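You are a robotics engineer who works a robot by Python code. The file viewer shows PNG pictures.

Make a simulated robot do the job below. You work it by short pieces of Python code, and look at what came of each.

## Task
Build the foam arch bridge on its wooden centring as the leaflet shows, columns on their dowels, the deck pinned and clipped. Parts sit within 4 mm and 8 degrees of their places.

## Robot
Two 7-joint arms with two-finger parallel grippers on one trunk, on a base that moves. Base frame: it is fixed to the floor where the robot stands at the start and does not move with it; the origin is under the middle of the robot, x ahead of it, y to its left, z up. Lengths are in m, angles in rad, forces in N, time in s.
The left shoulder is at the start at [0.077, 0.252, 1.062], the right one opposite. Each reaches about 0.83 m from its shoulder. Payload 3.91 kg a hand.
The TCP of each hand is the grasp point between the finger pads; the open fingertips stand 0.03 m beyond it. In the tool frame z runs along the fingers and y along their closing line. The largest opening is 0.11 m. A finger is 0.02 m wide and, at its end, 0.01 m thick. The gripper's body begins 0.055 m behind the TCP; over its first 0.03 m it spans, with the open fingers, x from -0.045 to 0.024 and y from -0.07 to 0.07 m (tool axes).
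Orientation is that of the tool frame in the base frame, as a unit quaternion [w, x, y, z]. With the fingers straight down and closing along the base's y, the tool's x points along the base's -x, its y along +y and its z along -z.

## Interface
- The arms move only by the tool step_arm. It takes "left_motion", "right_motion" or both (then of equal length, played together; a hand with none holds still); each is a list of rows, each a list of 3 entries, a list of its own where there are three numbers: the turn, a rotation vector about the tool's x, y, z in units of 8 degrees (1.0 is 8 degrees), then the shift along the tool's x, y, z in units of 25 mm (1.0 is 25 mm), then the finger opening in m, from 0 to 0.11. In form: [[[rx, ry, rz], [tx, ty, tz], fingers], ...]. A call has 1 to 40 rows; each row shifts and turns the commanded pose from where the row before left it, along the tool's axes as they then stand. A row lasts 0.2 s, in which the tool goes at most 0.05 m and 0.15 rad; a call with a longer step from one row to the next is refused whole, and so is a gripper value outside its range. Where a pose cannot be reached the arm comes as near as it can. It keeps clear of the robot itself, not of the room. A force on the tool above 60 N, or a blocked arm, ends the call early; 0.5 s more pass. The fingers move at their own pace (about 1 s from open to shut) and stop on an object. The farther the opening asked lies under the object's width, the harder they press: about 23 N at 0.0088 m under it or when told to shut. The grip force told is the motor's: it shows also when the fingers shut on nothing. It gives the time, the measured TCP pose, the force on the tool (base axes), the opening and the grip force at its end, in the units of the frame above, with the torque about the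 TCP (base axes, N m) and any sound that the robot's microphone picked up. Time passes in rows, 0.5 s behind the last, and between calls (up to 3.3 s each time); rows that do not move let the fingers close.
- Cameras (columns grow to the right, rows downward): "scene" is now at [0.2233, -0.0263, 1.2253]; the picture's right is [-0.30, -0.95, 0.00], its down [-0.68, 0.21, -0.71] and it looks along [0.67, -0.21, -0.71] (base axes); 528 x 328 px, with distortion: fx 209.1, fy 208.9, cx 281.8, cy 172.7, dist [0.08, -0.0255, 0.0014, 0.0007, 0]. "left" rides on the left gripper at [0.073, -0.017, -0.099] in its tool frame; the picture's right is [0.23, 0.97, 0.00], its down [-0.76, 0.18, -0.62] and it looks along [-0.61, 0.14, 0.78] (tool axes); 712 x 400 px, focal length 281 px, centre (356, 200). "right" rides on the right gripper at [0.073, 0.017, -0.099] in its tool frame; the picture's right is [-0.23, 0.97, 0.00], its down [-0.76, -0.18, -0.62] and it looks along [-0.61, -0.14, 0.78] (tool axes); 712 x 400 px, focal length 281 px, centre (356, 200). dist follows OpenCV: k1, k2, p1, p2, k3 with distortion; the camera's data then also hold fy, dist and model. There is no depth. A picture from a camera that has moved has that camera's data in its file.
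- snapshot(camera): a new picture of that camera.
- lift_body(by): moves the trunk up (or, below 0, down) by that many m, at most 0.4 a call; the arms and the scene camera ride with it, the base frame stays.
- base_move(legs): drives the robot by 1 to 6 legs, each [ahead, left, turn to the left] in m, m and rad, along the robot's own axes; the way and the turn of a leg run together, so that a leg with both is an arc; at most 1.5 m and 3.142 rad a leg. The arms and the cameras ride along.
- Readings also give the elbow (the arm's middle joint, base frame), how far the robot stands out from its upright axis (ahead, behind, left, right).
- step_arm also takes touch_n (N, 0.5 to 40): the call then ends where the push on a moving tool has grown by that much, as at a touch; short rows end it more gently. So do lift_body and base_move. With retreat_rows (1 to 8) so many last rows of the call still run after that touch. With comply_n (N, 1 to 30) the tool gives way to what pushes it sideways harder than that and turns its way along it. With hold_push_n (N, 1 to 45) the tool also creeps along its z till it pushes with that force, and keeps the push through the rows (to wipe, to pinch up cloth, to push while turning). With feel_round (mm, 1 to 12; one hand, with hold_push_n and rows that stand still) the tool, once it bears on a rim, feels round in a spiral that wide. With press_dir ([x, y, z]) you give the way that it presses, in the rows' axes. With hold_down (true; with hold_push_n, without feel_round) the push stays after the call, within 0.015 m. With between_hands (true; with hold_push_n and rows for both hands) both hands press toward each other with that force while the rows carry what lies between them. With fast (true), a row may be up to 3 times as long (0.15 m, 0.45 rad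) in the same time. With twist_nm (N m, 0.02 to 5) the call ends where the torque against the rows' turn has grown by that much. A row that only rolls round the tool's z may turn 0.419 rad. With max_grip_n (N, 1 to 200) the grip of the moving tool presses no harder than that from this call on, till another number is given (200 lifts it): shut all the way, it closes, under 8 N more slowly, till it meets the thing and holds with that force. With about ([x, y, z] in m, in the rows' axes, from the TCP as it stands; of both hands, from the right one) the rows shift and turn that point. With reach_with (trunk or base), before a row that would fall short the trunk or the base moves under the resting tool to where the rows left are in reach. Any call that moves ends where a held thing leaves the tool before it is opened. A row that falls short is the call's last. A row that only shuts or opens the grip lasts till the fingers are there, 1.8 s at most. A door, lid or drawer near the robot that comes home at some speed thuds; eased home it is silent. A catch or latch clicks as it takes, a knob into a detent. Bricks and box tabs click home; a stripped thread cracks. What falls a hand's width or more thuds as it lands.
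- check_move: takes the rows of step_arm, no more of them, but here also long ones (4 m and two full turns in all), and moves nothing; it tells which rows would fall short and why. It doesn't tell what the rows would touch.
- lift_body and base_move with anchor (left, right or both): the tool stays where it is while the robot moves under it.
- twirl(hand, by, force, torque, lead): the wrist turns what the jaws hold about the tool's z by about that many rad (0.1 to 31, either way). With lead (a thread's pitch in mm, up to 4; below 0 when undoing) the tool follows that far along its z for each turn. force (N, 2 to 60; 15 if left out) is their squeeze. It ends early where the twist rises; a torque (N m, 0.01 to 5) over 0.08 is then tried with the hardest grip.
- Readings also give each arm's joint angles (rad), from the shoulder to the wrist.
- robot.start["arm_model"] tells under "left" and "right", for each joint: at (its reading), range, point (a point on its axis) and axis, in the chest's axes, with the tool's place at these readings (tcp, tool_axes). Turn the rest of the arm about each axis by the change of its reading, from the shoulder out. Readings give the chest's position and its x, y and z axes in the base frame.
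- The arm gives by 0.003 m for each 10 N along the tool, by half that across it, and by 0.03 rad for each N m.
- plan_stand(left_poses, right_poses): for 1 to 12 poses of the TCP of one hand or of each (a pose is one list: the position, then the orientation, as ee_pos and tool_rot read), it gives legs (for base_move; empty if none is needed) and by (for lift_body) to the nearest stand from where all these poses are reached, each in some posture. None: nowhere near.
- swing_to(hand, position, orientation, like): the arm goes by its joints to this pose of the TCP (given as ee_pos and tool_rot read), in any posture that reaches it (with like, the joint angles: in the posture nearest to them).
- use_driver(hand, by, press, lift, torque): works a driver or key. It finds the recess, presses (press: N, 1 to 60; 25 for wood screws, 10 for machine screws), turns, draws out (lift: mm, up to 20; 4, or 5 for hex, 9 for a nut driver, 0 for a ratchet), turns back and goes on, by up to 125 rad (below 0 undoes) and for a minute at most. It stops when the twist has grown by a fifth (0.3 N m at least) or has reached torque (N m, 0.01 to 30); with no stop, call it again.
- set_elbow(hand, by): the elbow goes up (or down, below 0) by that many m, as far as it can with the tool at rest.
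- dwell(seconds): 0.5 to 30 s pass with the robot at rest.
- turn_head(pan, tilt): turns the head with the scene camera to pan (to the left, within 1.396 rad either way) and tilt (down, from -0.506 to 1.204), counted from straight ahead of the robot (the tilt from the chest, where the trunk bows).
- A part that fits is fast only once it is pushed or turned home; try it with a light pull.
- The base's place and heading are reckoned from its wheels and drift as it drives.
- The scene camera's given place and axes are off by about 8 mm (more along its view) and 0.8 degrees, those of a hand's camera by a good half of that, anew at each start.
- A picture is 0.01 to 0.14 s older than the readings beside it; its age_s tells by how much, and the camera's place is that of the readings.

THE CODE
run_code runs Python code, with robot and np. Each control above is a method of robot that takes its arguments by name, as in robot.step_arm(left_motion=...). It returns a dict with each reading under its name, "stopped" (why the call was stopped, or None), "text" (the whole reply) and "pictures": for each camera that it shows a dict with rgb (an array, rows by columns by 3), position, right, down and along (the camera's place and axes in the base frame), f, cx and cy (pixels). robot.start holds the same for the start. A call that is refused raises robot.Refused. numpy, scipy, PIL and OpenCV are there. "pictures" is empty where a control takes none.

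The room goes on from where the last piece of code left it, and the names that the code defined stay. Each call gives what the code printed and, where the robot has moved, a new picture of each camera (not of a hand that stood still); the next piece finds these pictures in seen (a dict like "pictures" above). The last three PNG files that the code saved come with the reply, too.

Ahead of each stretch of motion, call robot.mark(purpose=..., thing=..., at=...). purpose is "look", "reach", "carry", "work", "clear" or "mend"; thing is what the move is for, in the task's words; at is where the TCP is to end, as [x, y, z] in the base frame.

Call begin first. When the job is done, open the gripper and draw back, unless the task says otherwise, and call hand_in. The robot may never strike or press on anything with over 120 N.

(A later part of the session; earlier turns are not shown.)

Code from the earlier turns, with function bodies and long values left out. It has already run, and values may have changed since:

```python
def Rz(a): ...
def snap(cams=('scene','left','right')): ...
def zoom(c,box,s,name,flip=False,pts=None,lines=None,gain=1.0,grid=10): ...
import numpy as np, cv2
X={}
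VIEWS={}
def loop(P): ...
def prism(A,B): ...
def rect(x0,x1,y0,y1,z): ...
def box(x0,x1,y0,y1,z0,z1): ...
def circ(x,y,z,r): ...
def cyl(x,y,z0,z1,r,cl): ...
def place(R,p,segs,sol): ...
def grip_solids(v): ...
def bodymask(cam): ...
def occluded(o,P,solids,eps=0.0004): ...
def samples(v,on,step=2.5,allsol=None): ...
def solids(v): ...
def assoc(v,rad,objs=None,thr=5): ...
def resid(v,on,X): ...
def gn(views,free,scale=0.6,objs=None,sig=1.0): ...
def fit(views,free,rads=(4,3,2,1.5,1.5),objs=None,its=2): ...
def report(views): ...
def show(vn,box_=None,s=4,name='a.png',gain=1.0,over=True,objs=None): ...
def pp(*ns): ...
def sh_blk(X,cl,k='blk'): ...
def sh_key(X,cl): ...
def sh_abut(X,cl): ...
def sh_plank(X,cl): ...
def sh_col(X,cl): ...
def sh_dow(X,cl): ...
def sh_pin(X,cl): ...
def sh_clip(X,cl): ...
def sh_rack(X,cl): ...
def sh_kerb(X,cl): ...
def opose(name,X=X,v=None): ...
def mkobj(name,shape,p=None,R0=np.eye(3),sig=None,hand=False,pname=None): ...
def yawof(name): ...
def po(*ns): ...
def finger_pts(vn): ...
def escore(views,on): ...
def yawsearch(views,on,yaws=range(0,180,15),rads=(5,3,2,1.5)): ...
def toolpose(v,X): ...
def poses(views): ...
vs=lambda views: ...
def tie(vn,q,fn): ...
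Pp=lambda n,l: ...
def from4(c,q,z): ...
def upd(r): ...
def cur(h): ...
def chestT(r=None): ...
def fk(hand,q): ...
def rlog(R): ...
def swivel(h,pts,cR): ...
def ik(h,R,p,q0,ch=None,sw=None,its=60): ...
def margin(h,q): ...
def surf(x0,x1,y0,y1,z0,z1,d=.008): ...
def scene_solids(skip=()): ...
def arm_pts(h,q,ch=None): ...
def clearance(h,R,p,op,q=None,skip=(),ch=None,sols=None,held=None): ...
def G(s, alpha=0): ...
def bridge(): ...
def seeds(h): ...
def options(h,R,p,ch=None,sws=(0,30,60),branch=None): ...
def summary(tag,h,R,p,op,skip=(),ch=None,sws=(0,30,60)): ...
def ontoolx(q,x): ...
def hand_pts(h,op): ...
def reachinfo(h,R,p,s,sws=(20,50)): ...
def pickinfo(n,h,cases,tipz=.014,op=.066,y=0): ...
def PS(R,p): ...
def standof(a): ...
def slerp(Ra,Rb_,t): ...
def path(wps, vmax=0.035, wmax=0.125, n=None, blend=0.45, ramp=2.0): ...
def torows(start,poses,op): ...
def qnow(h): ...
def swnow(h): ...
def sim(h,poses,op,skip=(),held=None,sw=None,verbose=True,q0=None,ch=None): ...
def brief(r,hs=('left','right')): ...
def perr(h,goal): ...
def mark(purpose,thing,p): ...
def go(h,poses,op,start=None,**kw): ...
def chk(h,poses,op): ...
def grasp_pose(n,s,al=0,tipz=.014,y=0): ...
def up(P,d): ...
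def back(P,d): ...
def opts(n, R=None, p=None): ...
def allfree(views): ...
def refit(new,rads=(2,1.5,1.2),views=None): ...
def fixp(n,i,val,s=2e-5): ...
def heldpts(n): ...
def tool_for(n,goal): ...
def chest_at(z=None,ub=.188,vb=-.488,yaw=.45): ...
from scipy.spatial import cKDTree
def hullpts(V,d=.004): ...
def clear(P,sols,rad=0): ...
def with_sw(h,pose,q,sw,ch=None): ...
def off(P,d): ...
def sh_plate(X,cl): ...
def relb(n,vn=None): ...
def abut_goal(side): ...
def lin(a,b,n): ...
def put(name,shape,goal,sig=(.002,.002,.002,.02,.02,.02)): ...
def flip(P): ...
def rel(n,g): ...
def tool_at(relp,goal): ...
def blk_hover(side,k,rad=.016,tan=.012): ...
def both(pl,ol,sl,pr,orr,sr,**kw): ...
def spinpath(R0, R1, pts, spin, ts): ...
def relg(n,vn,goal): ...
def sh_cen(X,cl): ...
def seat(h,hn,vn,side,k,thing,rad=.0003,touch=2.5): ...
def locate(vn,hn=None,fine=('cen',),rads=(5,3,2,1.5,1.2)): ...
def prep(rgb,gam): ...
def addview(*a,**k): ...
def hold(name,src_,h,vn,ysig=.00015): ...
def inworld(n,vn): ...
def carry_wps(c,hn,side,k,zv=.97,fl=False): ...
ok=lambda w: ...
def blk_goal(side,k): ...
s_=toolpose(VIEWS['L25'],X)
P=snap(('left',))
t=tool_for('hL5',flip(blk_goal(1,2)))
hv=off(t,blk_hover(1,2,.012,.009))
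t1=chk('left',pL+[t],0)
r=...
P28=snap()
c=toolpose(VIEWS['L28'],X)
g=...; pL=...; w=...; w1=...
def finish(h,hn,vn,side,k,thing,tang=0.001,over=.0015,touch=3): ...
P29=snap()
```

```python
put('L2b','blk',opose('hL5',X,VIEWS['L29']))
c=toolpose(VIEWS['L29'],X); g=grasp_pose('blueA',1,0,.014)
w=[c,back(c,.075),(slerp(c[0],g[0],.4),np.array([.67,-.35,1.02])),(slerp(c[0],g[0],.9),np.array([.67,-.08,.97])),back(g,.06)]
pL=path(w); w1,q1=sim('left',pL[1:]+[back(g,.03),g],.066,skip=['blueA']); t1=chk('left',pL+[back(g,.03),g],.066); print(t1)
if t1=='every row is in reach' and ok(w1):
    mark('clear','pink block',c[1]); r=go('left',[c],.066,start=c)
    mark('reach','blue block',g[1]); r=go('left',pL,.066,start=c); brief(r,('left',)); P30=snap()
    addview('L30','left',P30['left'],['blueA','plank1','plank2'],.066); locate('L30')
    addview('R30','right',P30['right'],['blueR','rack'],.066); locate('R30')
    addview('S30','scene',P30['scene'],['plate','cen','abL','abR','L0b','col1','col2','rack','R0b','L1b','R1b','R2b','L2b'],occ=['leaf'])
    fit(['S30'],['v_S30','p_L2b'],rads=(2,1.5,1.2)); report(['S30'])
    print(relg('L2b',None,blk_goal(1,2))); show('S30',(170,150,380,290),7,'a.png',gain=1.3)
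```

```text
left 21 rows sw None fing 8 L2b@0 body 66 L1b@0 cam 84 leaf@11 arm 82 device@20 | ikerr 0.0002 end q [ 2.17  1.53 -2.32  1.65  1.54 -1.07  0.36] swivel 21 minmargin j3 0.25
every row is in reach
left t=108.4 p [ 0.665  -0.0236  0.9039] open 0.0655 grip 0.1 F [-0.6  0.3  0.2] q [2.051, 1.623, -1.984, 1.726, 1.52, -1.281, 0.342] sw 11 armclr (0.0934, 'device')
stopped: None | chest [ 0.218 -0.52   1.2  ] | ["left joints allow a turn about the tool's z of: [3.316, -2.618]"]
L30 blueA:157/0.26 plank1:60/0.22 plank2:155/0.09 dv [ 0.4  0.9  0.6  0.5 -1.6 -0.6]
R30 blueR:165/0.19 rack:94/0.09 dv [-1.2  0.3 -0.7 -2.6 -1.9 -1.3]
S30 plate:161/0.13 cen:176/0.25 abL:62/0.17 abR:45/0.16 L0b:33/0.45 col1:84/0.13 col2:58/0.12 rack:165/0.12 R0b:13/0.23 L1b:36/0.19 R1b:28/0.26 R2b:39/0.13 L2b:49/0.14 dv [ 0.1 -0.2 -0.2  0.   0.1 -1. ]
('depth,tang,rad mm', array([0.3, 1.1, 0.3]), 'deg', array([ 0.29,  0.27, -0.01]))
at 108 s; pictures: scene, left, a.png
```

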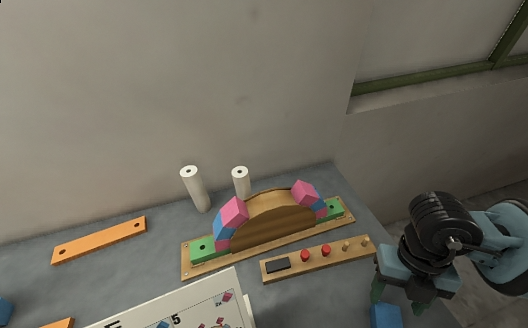

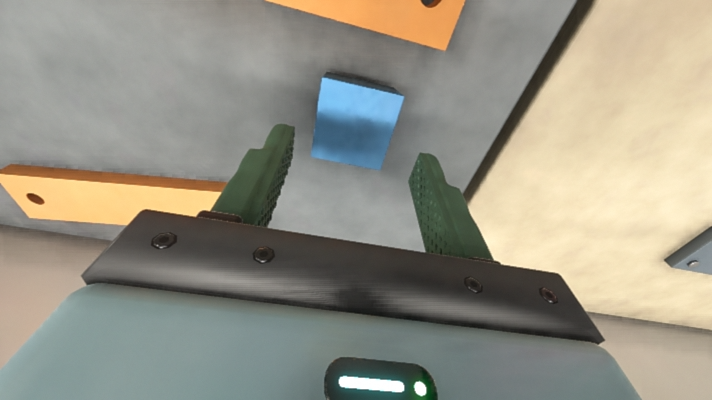

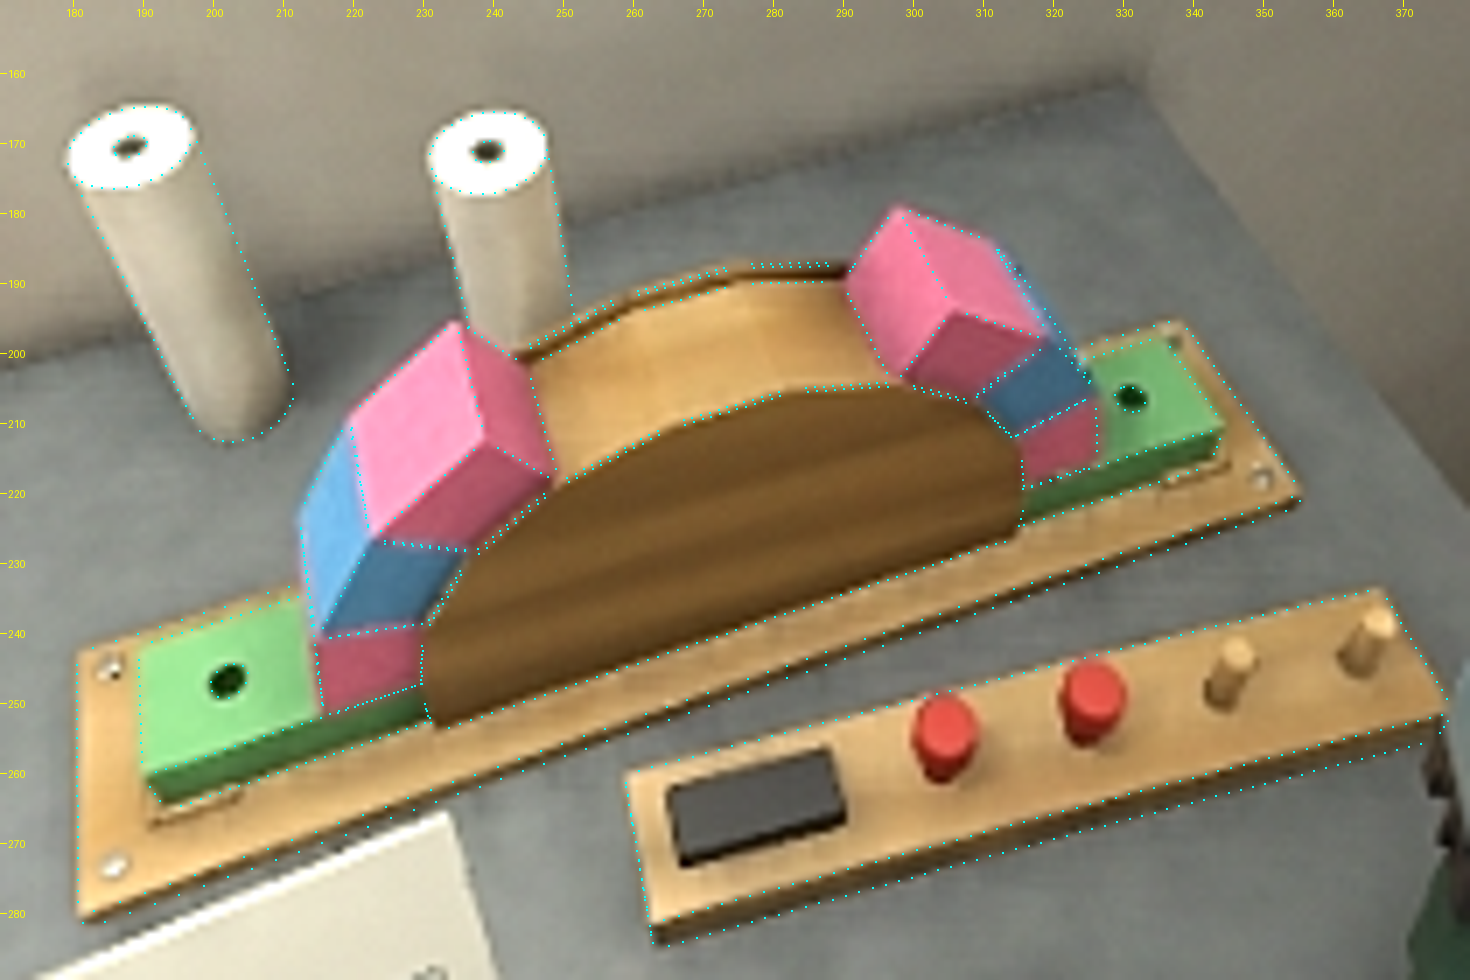

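```python
gL=grasp_pose('blueA',1,0,.014); gR=grasp_pose('blueR',-1,-15,.0145)
sL=toolpose(VIEWS['L30'],X); sR=toolpose(VIEWS['R30'],X)
pL=path([sL,back(gL,.03),gL],n=5); pR=path([sR,back(gR,.03),gR],n=5)
mark('reach','blue blocks',gL[1])
r=both(pL+[gL]*2,[.066]*6+[0],sL,pR+[gR]*2,[.066]*6+[0],sR); brief(r); perr('left',gL); perr('right',gR)
P=snap(('left','right'))
addview('L31','left',P['left'],['plank1','plank2'],.05); addview('R31','right',P['right'],['rack'],.05)
hold('hL6','blueA','left','L31'); hold('hR6','blueR','right','R31'); locate('L31','hL6'); locate('R31','hR6'); inworld('hL6','L31'); inworld('hR6','R31')
cL,cRr=toolpose(VIEWS['L31'],X),toolpose(VIEWS['R31'],X)
tL=tool_for('hL6',blk_goal(1,3)); hL=off(tL,blk_hover(1,3,.014,.009)); tR=tool_for('hR6',blk_goal(-1,3)); hR=off(tR,blk_hover(-1,3,.014,.009))
wl=[cL,up(cL,.07),(slerp(cL[0],tL[0],.65),np.array([.67,-.35,1.04])),off(hL,[0,.015,.04]),hL]
wr=[cRr,back(cRr,.06),(slerp(cRr[0],tR[0],.6),np.array([.55,-.80,1.03])),off(hR,[-.005,-.012,.04]),hR]
n=max(len(path(wl)),len(path(wr))); pL=path(wl,n=n); pR=path(wr,n=n)
w1,_=sim('left',pL[2:],.05,held=heldpts('hL6')); w2,_=sim('right',pR[3:],.05,held=heldpts('hR6')); t1,t2=chk('left',pL+[tL],0),chk('right',pR+[tR],0); print(t1,t2)
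def handgap(pl,pr):
    a=np.concatenate(list(hand_pts('left',.05).values())); b=np.concatenate(list(hand_pts('right',.05).values()))
    return min(cKDTree(a@x[0].T+x[1]).query(b@y[0].T+y[1])[0].min() for x,y in zip(pl,pr))
print('hand gap',handgap(pL+[tL],pR+[tR]))
if t1==t2=='every row is in reach' and ok(w1) and ok(w2) and min(r['left_opening'],r['right_opening'])>.048 and handgap(pL+[tL],pR+[tR])>.04:
    mark('carry','blue blocks',tL[1]); r=both(pL,0,cL,pR,0,cRr); brief(r); P32=snap()
```

```text
left t=110.9 p [ 0.6659 -0.0248  0.845 ] open 0.0497 grip 11.2 F [ 0.2 -0.   0.2] q [1.927, 1.543, -2.056, 1.656, 1.52, -1.087, 0.36] sw 20 armclr (0.0815, 'device')
right t=110.9 p [ 0.3867 -0.8045  0.8438] open 0.0497 grip 11.4 F [-0.6 -0.8  0.1] q [0.845, 1.044, -0.997, 2.349, -1.939, 1.63, 1.496] sw -15 armclr (0.1093, 'pin2')
stopped: None | chest [ 0.219 -0.52   1.2  ] | ["left joints allow a turn about the tool's z of: [3.316, -2.618]", "right joints allow a turn about the tool's z of: [1.571, -4.538]"]
left err mm [ 2.4 -0.4  1.8] deg [ 0.23 -0.02 -0.02]
right err mm [1.1 0.9 1.2] deg [-0.03  0.14 -0.35]
L31 plank1:86/0.10 plank2:39/0.08 hL6:206/0.17 dv [ 0.9  1.   0.2 -1.8  1.2  0.2]
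R31 rack:4/0.42 hR6:209/0.19 dv [-0.2  0.  -0.1 -0.1 -0.1 -0. ]
hL6 world [ 0.664  -0.0254  0.7991] [90.65 -0.23 -0.01] in hand [-0.4  0.  45.2  0.6 -1.3 -0.6]
hR6 world [ 0.3791 -0.8022  0.8002] [57.65 -0.05  0.15] in hand [ 3.2  0.  44.3  0.2 -2.6 -0.6]
left 20 rows sw None fing 24 cen@19 body 57 L2b@19 cam 83 leaf@4 held 9 cen@19 arm 82 leaf@3 | ikerr 0.0001 end q [ 2.04  0.48 -1.73  1.83  1.64 -1.09 -0.01] swivel 8 minmargin j4 0.38
right 19 rows sw None fing 20 R2b@18 body 59 R2b@18 cam 77 R1b@18 held 9 cen@18 arm 85 R0b@18 | ikerr 0.0001 end q [ 1.35  0.49 -0.83  1.66 -1.61  1.6   2.33] swivel -37 minmargin j4 0.14
every row is in reach every row is in reach
hand gap 0.06402139618257142
left t=115.8 p [ 0.6588 -0.5915  1.0081] open 0.0497 grip 11.7 F [ 0.8 -0.  -0.4] q [2.039, 0.476, -1.719, 1.812, 1.651, -1.103, -0.023] sw 7 armclr (0.0859, 'leaf')
right t=115.8 p [ 0.6529 -0.6975  1.0005] open 0.0494 grip 11.1 F [ 0.1 -0.2 -0.1] q [1.384, 0.508, -0.888, 1.674, -1.581, 1.557, 2.339] sw -34 armclr (0.0855, 'R1b')
stopped: None | chest [ 0.219 -0.52   1.199] | ["left joints allow a turn about the tool's z of: [2.967, -3.665]", "right joints allow a turn about the tool's z of: [0.698, -5.236]"]
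at 116 s; pictures: scene, right, left
```

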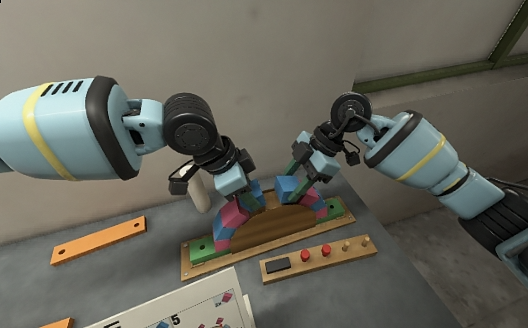

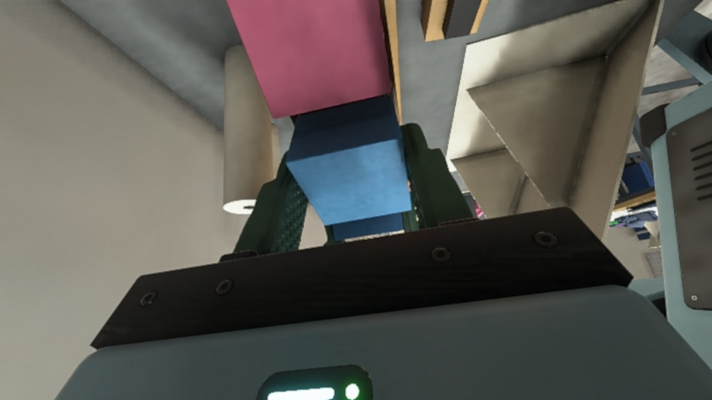

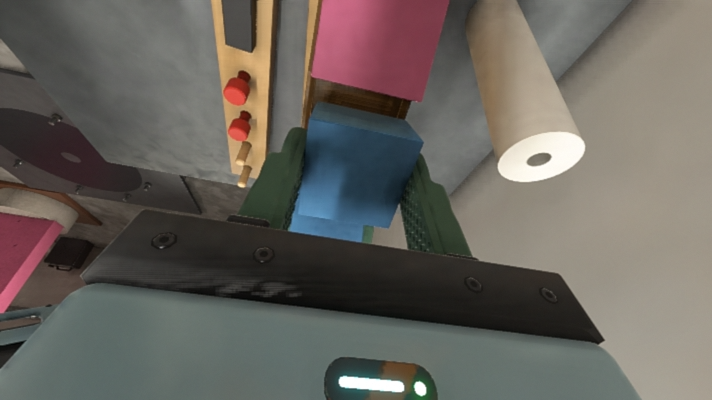

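```python
addview('L32','left',P32['left'],['hL6','plate','L2b','col2','rack','clip','cen'],.05,occ=['abL','L1b']); addview('R32','right',P32['right'],['hR6','rack','plate','clip','col2','R2b','cen'],.05,occ=['abR','R1b'])
locate('L32','hL6',fine=('cen','L2b')); locate('R32','hR6',fine=('cen','R2b'))
fit(['L32','R32','S30'],['v_L32','v_R32','p_L2b','p_R2b','p_hL6','p_hR6'],rads=(2.5,1.5,1.2)); report(['L32','R32'])
print(relg('L2b',None,blk_goal(1,2)),relg('R2b',None,blk_goal(-1,2))); print(relg('hL6','L32',blk_goal(1,3)),relg('hR6','R32',blk_goal(-1,3)))
show('L32',(200,0,600,260),4,'a.png',gain=1.2);show('R32',(200,0,520,260),4,'b.png',gain=1.4)
```

```text
L32 hL6:204/0.34 plate:17/0.18 col2:224/0.23 rack:106/0.11 clip:70/0.55 L2b:118/0.16 cen:131/0.32 dv [ 0.1 -1.   0.1  0.8  1.5  0.7]
R32 hR6:207/0.18 rack:19/0.18 clip:57/0.22 col2:91/0.28 R2b:56/0.54 cen:106/0.31 dv [-0.4  0.1 -0.1 -2.2  0.3  0.1]
L32 hL6:205/0.33 plate:17/0.18 col2:224/0.22 rack:108/0.11 clip:71/0.54 L2b:118/0.14 cen:131/0.28 dv [ 0.1 -0.9  0.   0.9  0.8  1.5]
R32 hR6:208/0.18 rack:19/0.18 clip:57/0.25 col2:94/0.24 R2b:79/0.19 cen:105/0.29 dv [-0.5  0.3 -0.2 -1.9  0.2  0.7]
('depth,tang,rad mm', array([ 0.4,  1.4, -0. ]), 'deg', array([ 0.42,  0.31, -0.01])) ('depth,tang,rad mm', array([-0.8, -2.5, -0.7]), 'deg', array([-0.45,  0.25,  0.24]))
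('depth,tang,rad mm', array([ 3.4, -9.9, 14.5]), 'deg', array([0.55, 0.11, 0.4 ])) ('depth,tang,rad mm', array([-1.7, 11.4, 12.2]), 'deg', array([-0.41, -0.07,  0.44]))
at 116 s; pictures: a.png, b.png
```

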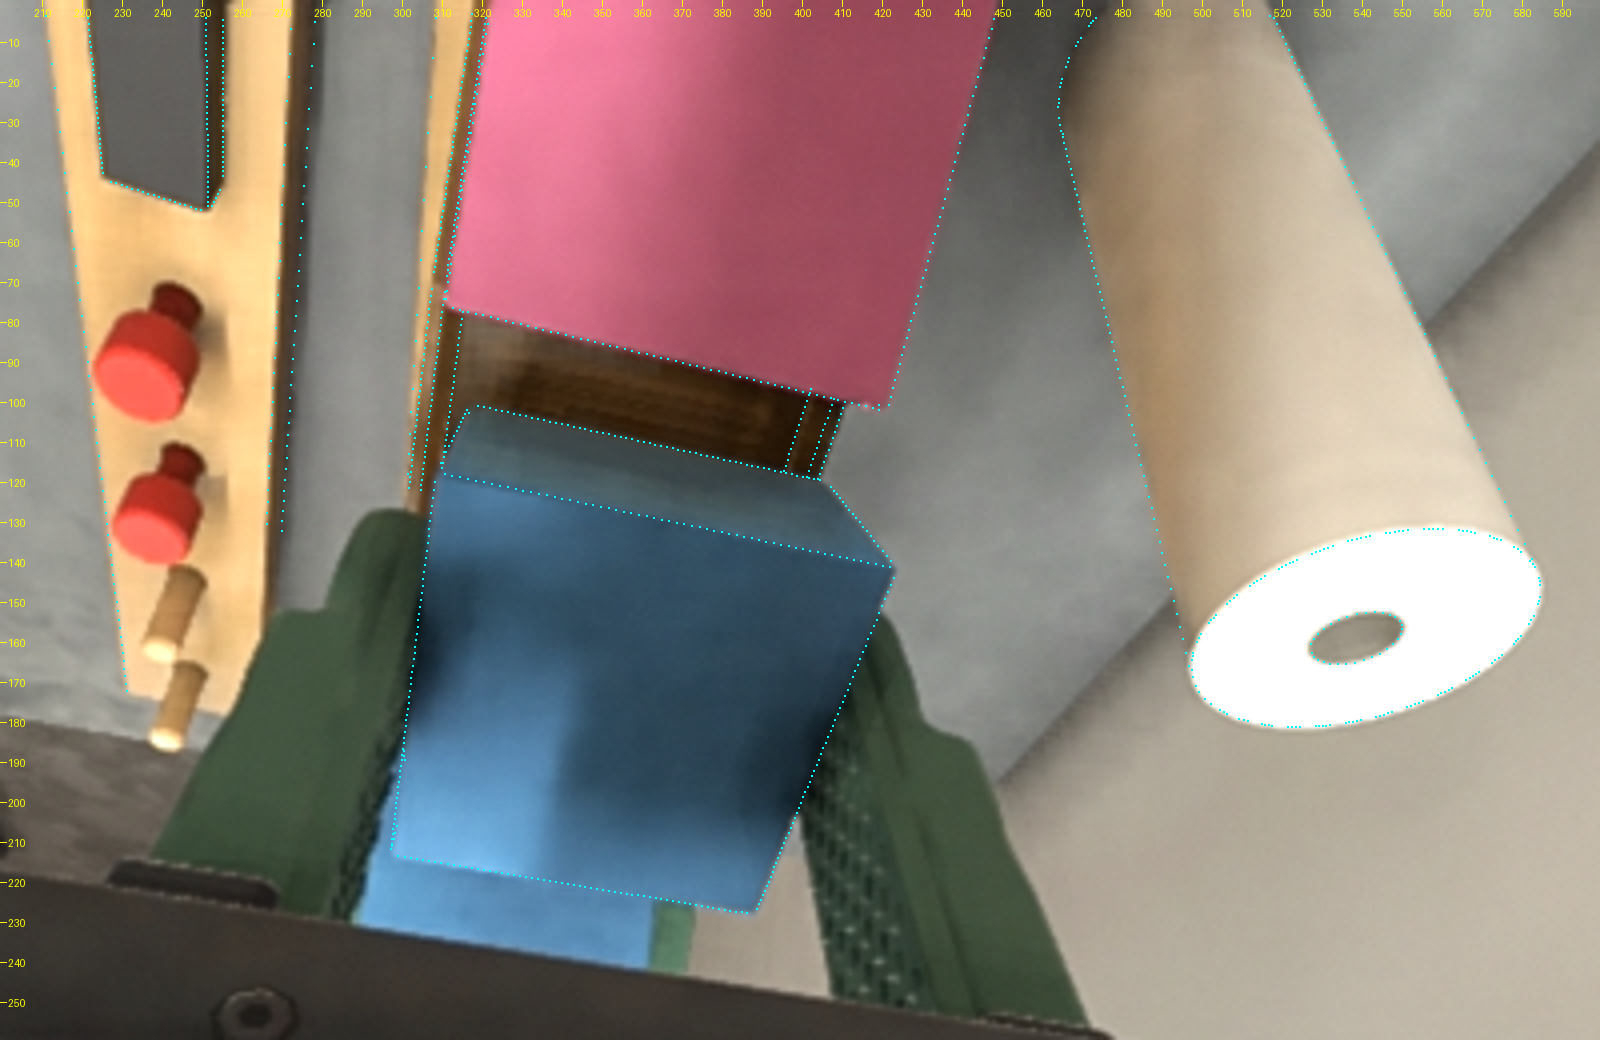

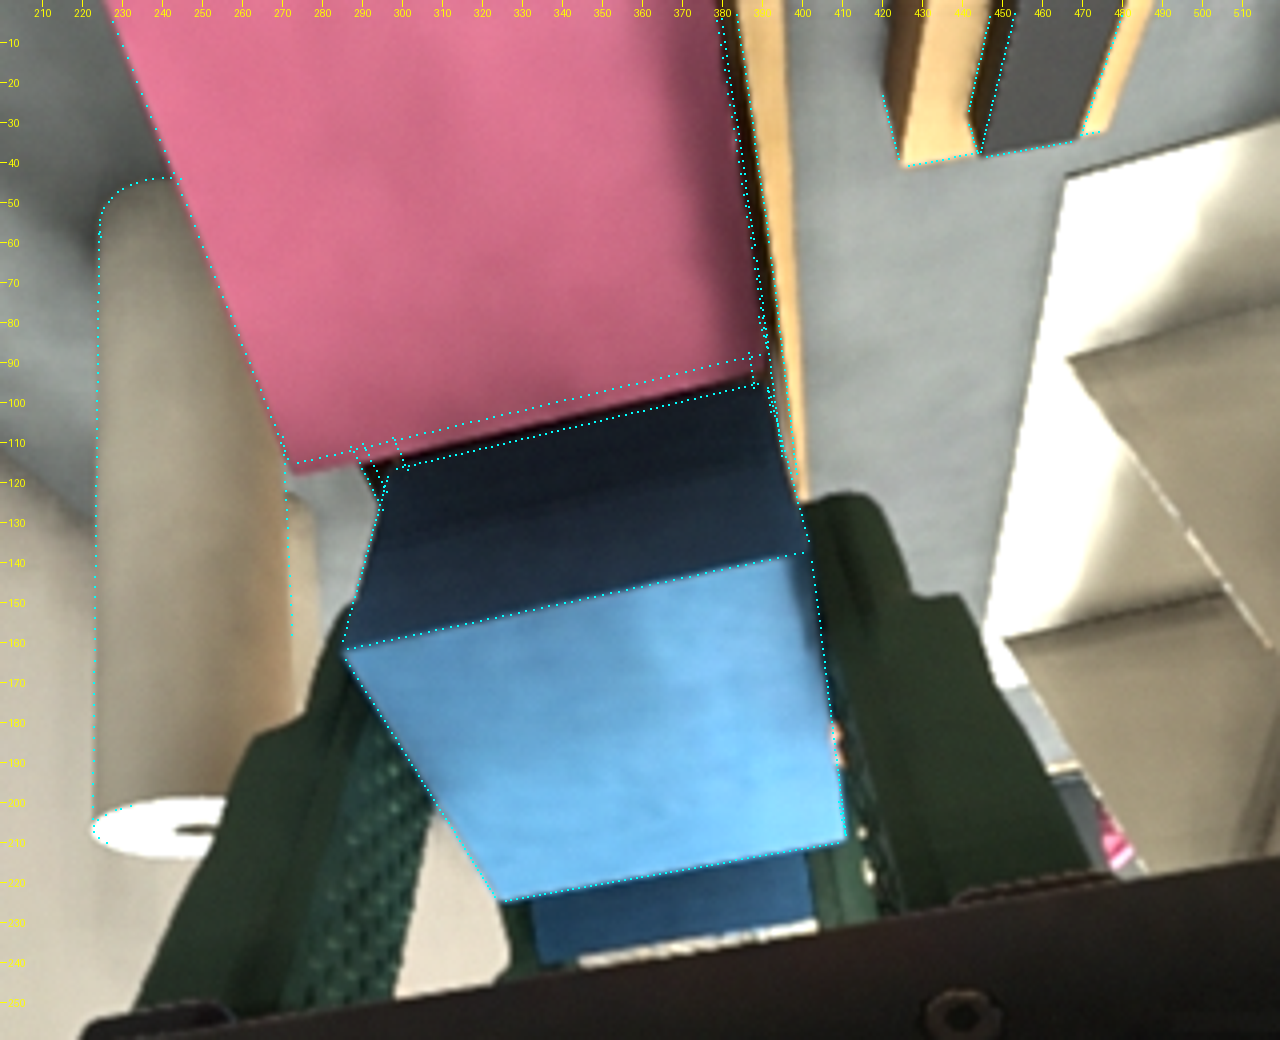

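```python
fit(['R32'],['p_R2b'],rads=(6,5,3,2,1.5),objs=['R2b']); locate('R32','hR6',fine=('cen',)); fit(['R32','S30'],['v_R32','p_R2b'],rads=(1.5,1.2))
print(relg('R2b',None,blk_goal(-1,2)),relg('hR6','R32',blk_goal(-1,3)))
def seat2(h,hn,vn,side,k,thing,tang,touch=3):
    goal=blk_goal(side,k); Rh,ph=opose(hn,X,VIEWS[vn]); t=tool_for(hn,flip(goal) if (goal[0].T@Rh)[0,0]<0 else goal); R=goal[0]
    d=lambda r_,b:R@np.array([0,side*b,r_]); c=toolpose(VIEWS[vn],X)
    a=off(t,d(.009,tang-.004)); b=off(t,d(.003,tang-.0012)); e=off(t,d(-.003,tang+.0012))
    mark('carry',thing,t[1]); r=go(h,lin(c,a,2)+lin(a,b,2)+lin(b,e,4),0,start=c,touch_n=touch); brief(r,(h,)); return r
seat2('left','hL6','L32',1,3,'blue block',.0015); seat2('right','hR6','R32',-1,3,'blue block',.0013)
P33=snap()
addview('L33','left',P33['left'],VIEWS['L32']['objs'],.05,occ=['abL','L1b']); addview('R33','right',P33['right'],VIEWS['R32']['objs'],.05,occ=['abR','R1b'])
locate('L33','hL6'); locate('R33','hR6'); print(relg('hL6','L33',blk_goal(1,3)),relg('hR6','R33',blk_goal(-1,3)))
```

```text
R32 hR6:207/0.18 rack:19/0.16 clip:57/0.25 col2:94/0.24 R2b:127/0.11 cen:71/0.15 dv [-0.5  0.3 -0.3 -1.9  0.1  0.7]
('depth,tang,rad mm', array([-1.5, -1.9,  2.4]), 'deg', array([-0.66, -0.8 , -0.14])) ('depth,tang,rad mm', array([-1.7, 11.5, 11.8]), 'deg', array([-0.41, -0.05,  0.42]))
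left t=117.5 p [ 0.6552 -0.5846  0.9934] open 0.0497 grip 11.6 F [-0.1 -0.4 -0.8] q [2.037, 0.501, -1.754, 1.85, 1.623, -1.058, -0.016] sw 8 armclr (0.0833, 'leaf')
stopped: stopped in row 6 (left hand): the force on the tool changed by as much as was asked; the commanded pose now lies on the row's line, as far along as the tool got | chest [ 0.22  -0.52   1.198] | ["left joints allow a turn about the tool's z of: [2.967, -2.967]", "stopped in row 6 (left hand): the force on the tool changed by as much as was asked; the commanded pose now lies on the row's line, as far along as the tool got"]
right t=119.7 p [ 0.6547 -0.7039  0.9849] open 0.0494 grip 10.9 F [0.3 0.2 0.3] q [1.358, 0.525, -0.888, 1.665, -1.588, 1.534, 2.306] sw -34 armclr (0.0843, 'R0b')
stopped: stopped in row 8 (right hand): the force on the tool changed by as much as was asked; the commanded pose now lies on the row's line, as far along as the tool got | chest [ 0.22  -0.52   1.198] | ["right joints allow a turn about the tool's z of: [0.698, -5.236]", "stopped in row 8 (right hand): the force on the tool changed by as much as was asked; the commanded pose now lies on the row's line, as far along as the tool got"]
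L33 hL6:157/0.22 plate:18/0.17 L2b:148/0.16 col2:242/0.25 rack:100/0.12 clip:88/0.44 cen:87/0.17 dv [ 0.6 -0.3  0.1  0.5  1.   0.2]
R33 hR6:145/0.14 rack:18/0.13 clip:77/0.22 col2:61/0.23 R2b:161/0.14 cen:48/0.37 dv [ 0.3  0.7 -0.3 -0.2  0.4  1.4]
('depth,tang,rad mm', array([-1.1,  0.9,  3.8]), 'deg', array([-0.59,  0.01, -0.14])) ('depth,tang,rad mm', array([-0. , -0.8, -0.3]), 'deg', array([-0.09, -0.29, -0.12]))
at 120 s; pictures: scene, right, left
```

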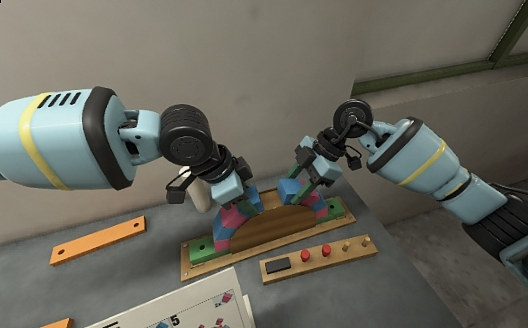

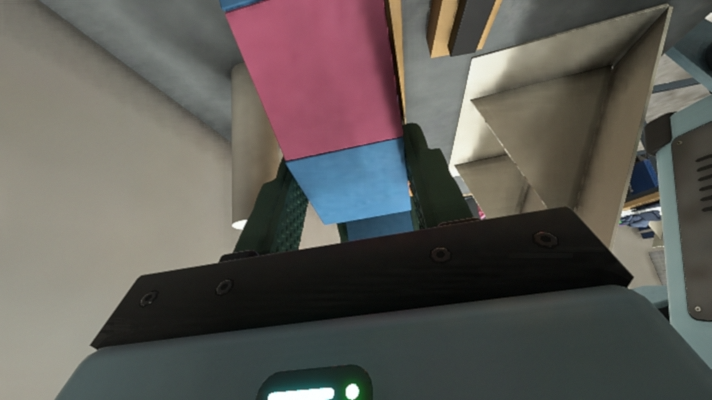

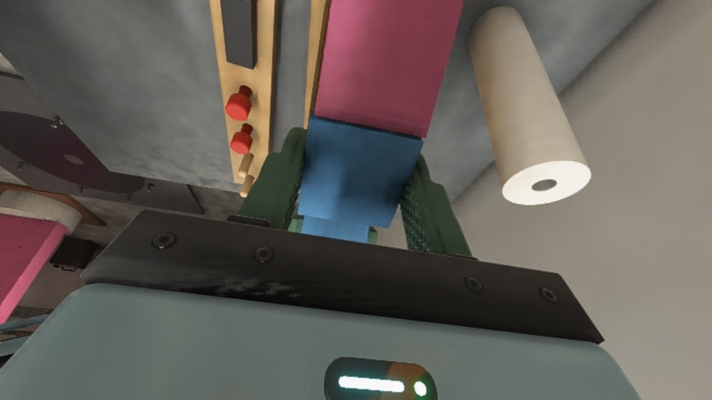

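```python
show('L33',(270,60,470,250),6,'a.png',gain=1.5); zoom(P33['left'],(270,60,470,250),6,'b.png',gain=1.7)
fit(['R32','R33','S30','S25'],['v_R32','v_R33','p_R2b'],rads=(2,1.5,1.2)); print(relg('R2b',None,blk_goal(-1,2))); show('R33',(210,0,450,240),5,'c.png',gain=1.4)
```

```text
('depth,tang,rad mm', array([-1.1, -2.3,  2.4]), 'deg', array([-1.55, -1.34, -0.15]))
at 120 s; pictures: a.png, b.png, c.png
```

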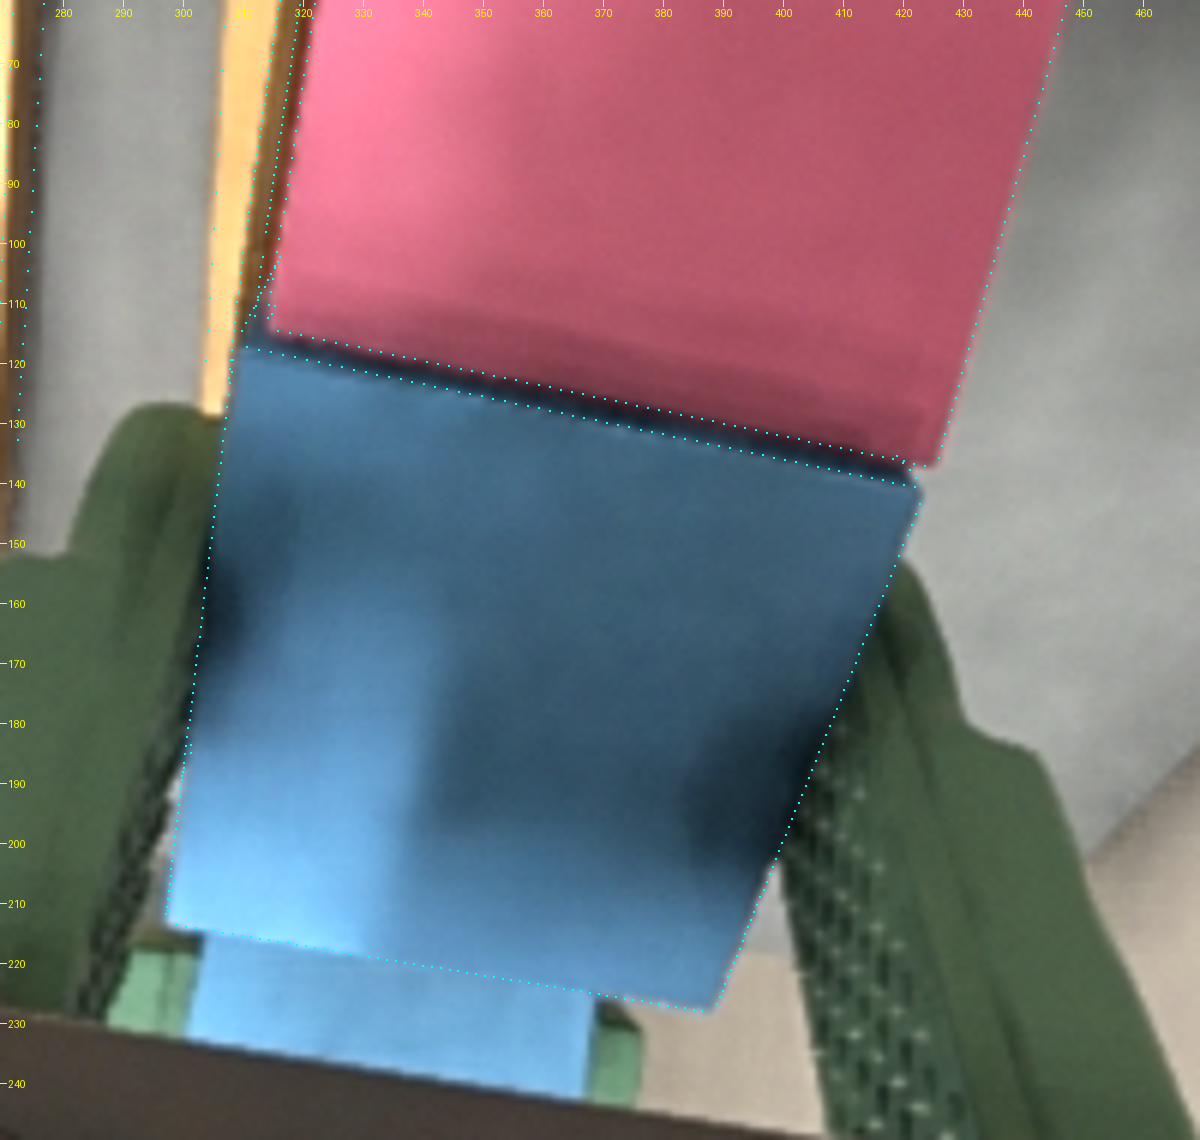

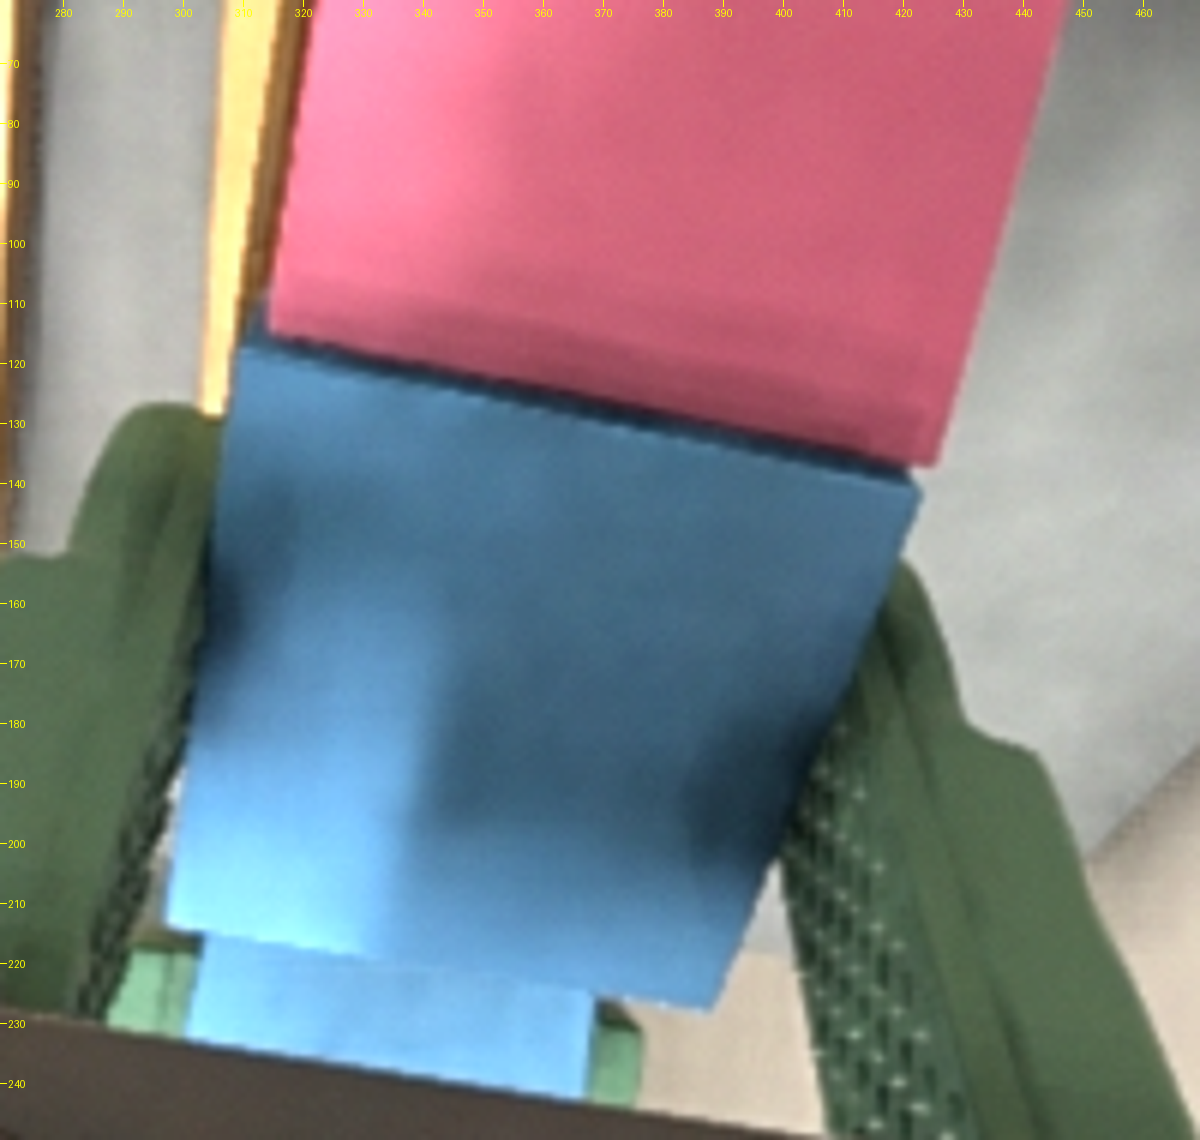

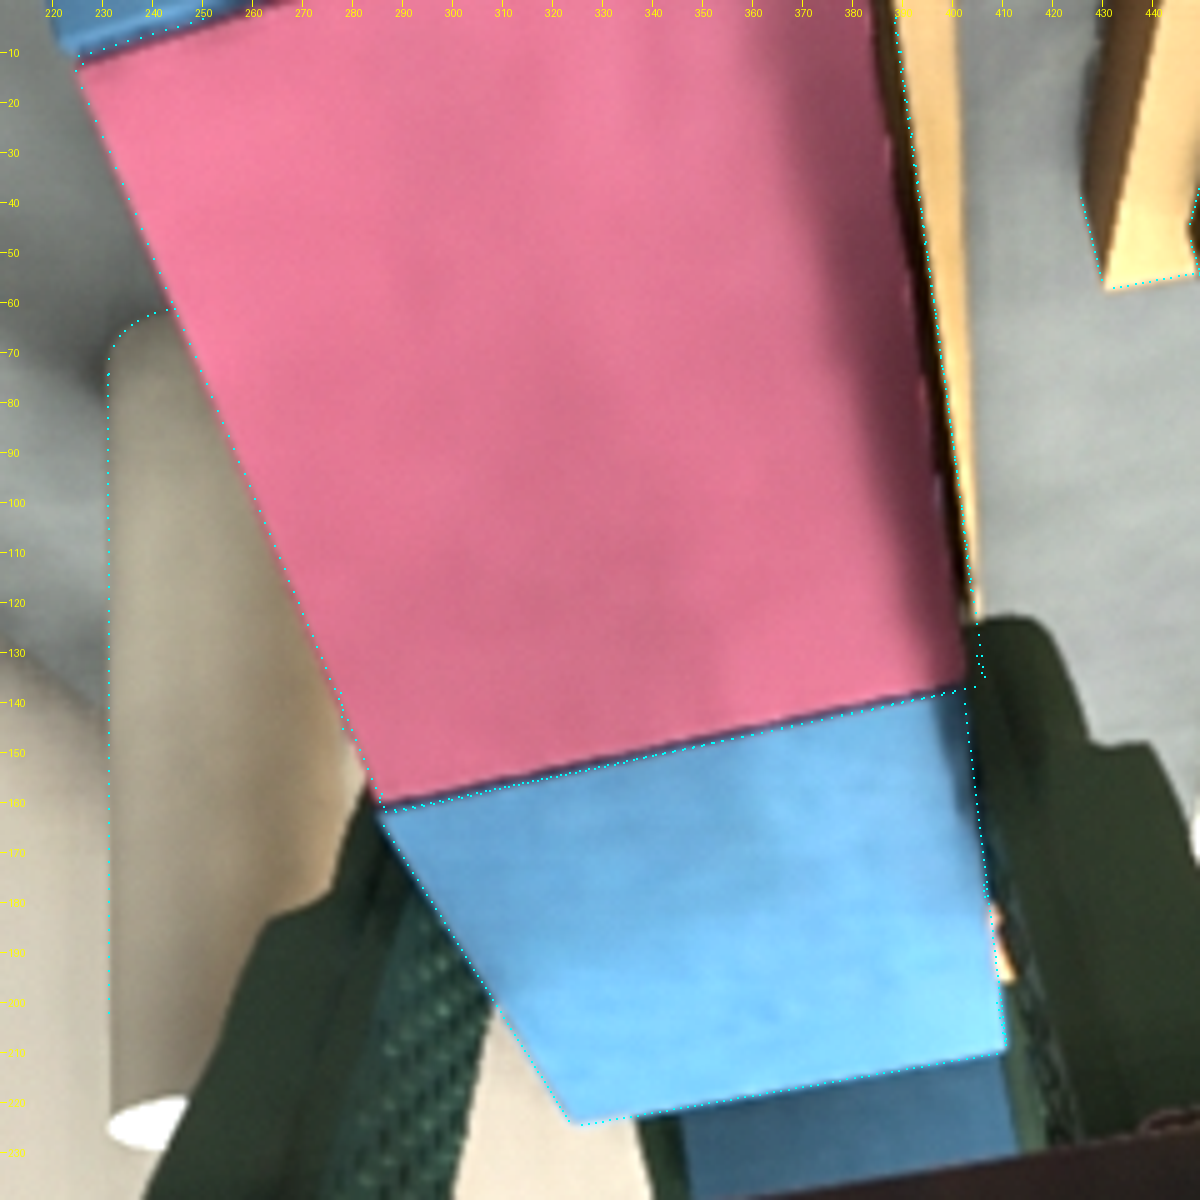

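```python
put('R2b','blk',off(blk_goal(-1,2),blk_goal(-1,2)[0]@[0,-.0012,0]))
goal=blk_goal(1,3); t=tool_for('hL6',goal); R=goal[0]; c=toolpose(VIEWS['L33'],X); d=lambda r_,b:R@np.array([0.0002,b,r_])
a=off(t,d(.0038,.0003)); e=off(t,d(-.002,.0012)); mark('carry','blue block',t[1])
r=go('left',[a]+lin(a,e,4),0,start=c,touch_n=3.5); brief(r,('left',))
P34=snap(); addview('L34','left',P34['left'],VIEWS['L32']['objs'],.05,occ=['abL','L1b']); locate('L34','hL6'); print(relg('hL6','L34',goal))
zoom(P34['left'],(270,60,470,250),5,'b.png',gain=1.7)
```

```text
left t=121.4 p [ 0.6542 -0.5874  0.9894] open 0.0497 grip 11.1 F [0.4 0.4 0.2] q [2.032, 0.49, -1.758, 1.843, 1.616, -1.063, -0.012] sw 9 armclr (0.0826, 'leaf')
stopped: stopped in row 5 (left hand): the force on the tool changed by as much as was asked; the commanded pose now lies on the row's line, as far along as the tool got | chest [ 0.219 -0.52   1.198] | ["left joints allow a turn about the tool's z of: [2.967, -2.967]", "stopped in row 5 (left hand): the force on the tool changed by as much as was asked; the commanded pose now lies on the row's line, as far along as the tool got"]
L34 hL6:158/0.29 plate:15/0.09 L2b:149/0.12 col2:241/0.26 rack:98/0.12 clip:91/0.34 cen:90/0.18 dv [ 0.4 -0.2  0.2  0.8 -0.4  0.9]
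('depth,tang,rad mm', array([-0.4,  1.1, -0.1]), 'deg', array([-0.36, -0.14, -0.21]))
at 121 s; pictures: scene, left, b.png
```

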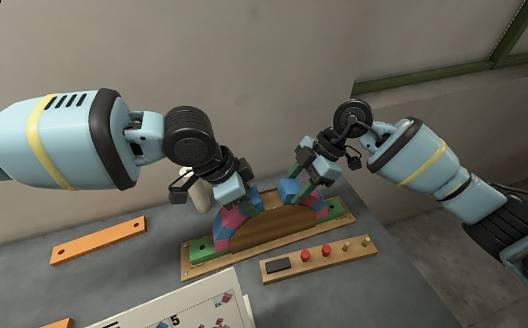

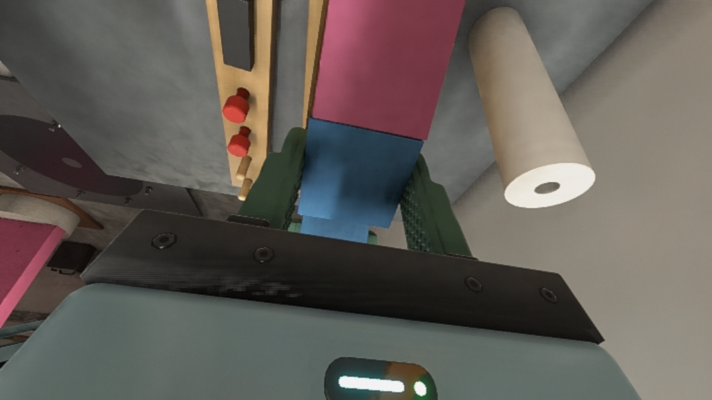

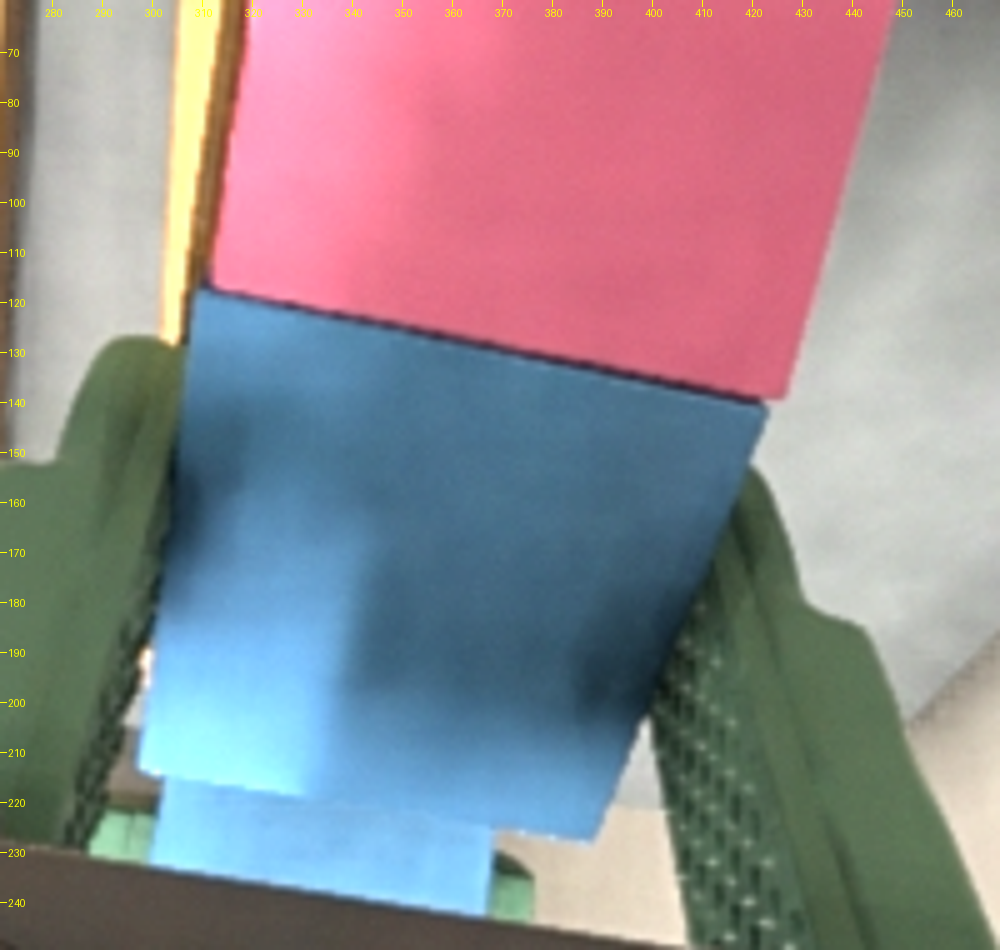

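```python
put('L3b','blk',opose('hL6',X,VIEWS['L34'])); put('R3b','blk',opose('hR6',X,VIEWS['R33']))
Rb,pb=bridge(); sols=scene_solids(); stands={'now':chestT()}
def rinfo(h,R,p,sws=(-40,-20,0,20),op=.03):
    o=options(h,R,p,None,sws,branch=-1 if h=='left' else 1); o=[(sw,q) for sw,q in o if np.sign(q[5])==(-1 if h=='left' else 1)]
    print(h,np.round(p,3),{k:(int(a*1000),b) for k,(a,b) in clearance(h,R,p,op,sols=sols).items()})
    for sw,q in o: print('    sw',sw,np.round(q,2),'arm',clear(arm_pts(h,q),sols,.06),'margin %.2f'%margin(h,q).min())
rinfo('right',Rb@G(1),pb+Rb@[0,.185,.083]); rinfo('right',Rb@Rz(np.radians(30))@G(1),pb+Rb@[0,.185,.083]); rinfo('right',Rb@G(1),pb+Rb@[0,.185,.255])
rinfo('right',Rb@G(-1),pb+Rb@[0,-.185,.083])
g=grasp_pose('yellow',1,0,.02); rinfo('left',*g,sws=(0,15,30),op=.066)
```

```text
right [ 0.654 -0.457  0.882] {'fing': (12, 'abL'), 'body': (14, 'L2b'), 'cam': (96, 'L2b')}
    sw -40 [ 1.39 -0.3  -1.22  1.09 -2.28  1.74 -0.55] arm (-0.0006, 'L2b') margin 0.10
    sw -20 [ 1.57 -0.26 -1.47  1.09 -1.97  1.58 -0.46] arm (0.0092, 'L2b') margin 0.14
    sw 0 [ 1.75 -0.27 -1.73  1.09 -1.68  1.4  -0.41] arm (0.0255, 'L2b') margin 0.13
    sw 20 [ 1.92 -0.32 -1.98  1.09 -1.38  1.21 -0.41] arm (0.0375, 'L1b') margin 0.08
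right [ 0.654 -0.457  0.882] {'fing': (9, 'L0b'), 'body': (-1, 'L1b'), 'cam': (89, 'L0b')}
    sw -40 [ 1.39 -0.3  -1.22  1.09 -2.28  1.74 -1.08] arm (-0.0006, 'L2b') margin 0.10
    sw -20 [ 1.57 -0.26 -1.47  1.09 -1.97  1.58 -0.98] arm (0.0092, 'L2b') margin 0.14
    sw 0 [ 1.75 -0.27 -1.73  1.09 -1.68  1.4  -0.93] arm (0.0255, 'L2b') margin 0.13
    sw 20 [ 1.92 -0.32 -1.98  1.09 -1.39  1.21 -0.94] arm (0.0375, 'L1b') margin 0.08
right [ 0.654 -0.457  1.054] {'fing': (80, 'L3b'), 'body': (111, 'L1b'), 'cam': (179, 'wall')}
    sw -40 [ 1.67 -0.35 -1.04  1.16 -2.09  2.01 -0.47] arm (0.0536, 'L3b') margin 0.00
    sw -20 [ 1.83 -0.28 -1.25  1.16 -1.81  1.84 -0.4 ] arm (0.0764, 'L3b') margin 0.12
    sw 0 [ 2.02 -0.25 -1.5   1.16 -1.52  1.65 -0.38] arm (0.1058, 'L3b') margin 0.15
    sw 20 [ 2.2  -0.26 -1.75  1.16 -1.23  1.45 -0.42] arm (0.132, 'L2b') margin 0.14
right [ 0.655 -0.827  0.882] {'fing': (12, 'abR'), 'body': (14, 'R2b'), 'cam': (97, 'R2b')}
    sw -40 [ 1.18  0.48 -0.79  1.6  -2.25  1.87  2.09] arm (0.0522, 'R0b') margin 0.13
    sw -20 [ 1.42  0.62 -1.17  1.6  -1.99  1.65  2.22] arm (0.0617, 'R1b') margin 0.35
    sw 0 [ 1.71  0.66 -1.6   1.6  -1.75  1.41  2.3 ] arm (0.0617, 'R1b') margin 0.60
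    sw 20 [ 2.    0.6  -2.03  1.6  -1.52  1.15  2.32] arm (0.0617, 'R1b') margin 0.54
left [0.366 0.008 0.849] {'fing': (8, 'yellow'), 'body': (43, 'device'), 'cam': (34, 'leaf')}
    sw 0 [-0.95  0.49  1.03  2.24  1.13 -1.4   1.11] arm (0.0473, 'device') margin 0.20
    sw 15 [-1.15  0.59  1.02  2.24  1.19 -1.2   1.2 ] arm (0.0473, 'device') margin 0.00
at 121 s; pictures: none, as the robot has not moved
```

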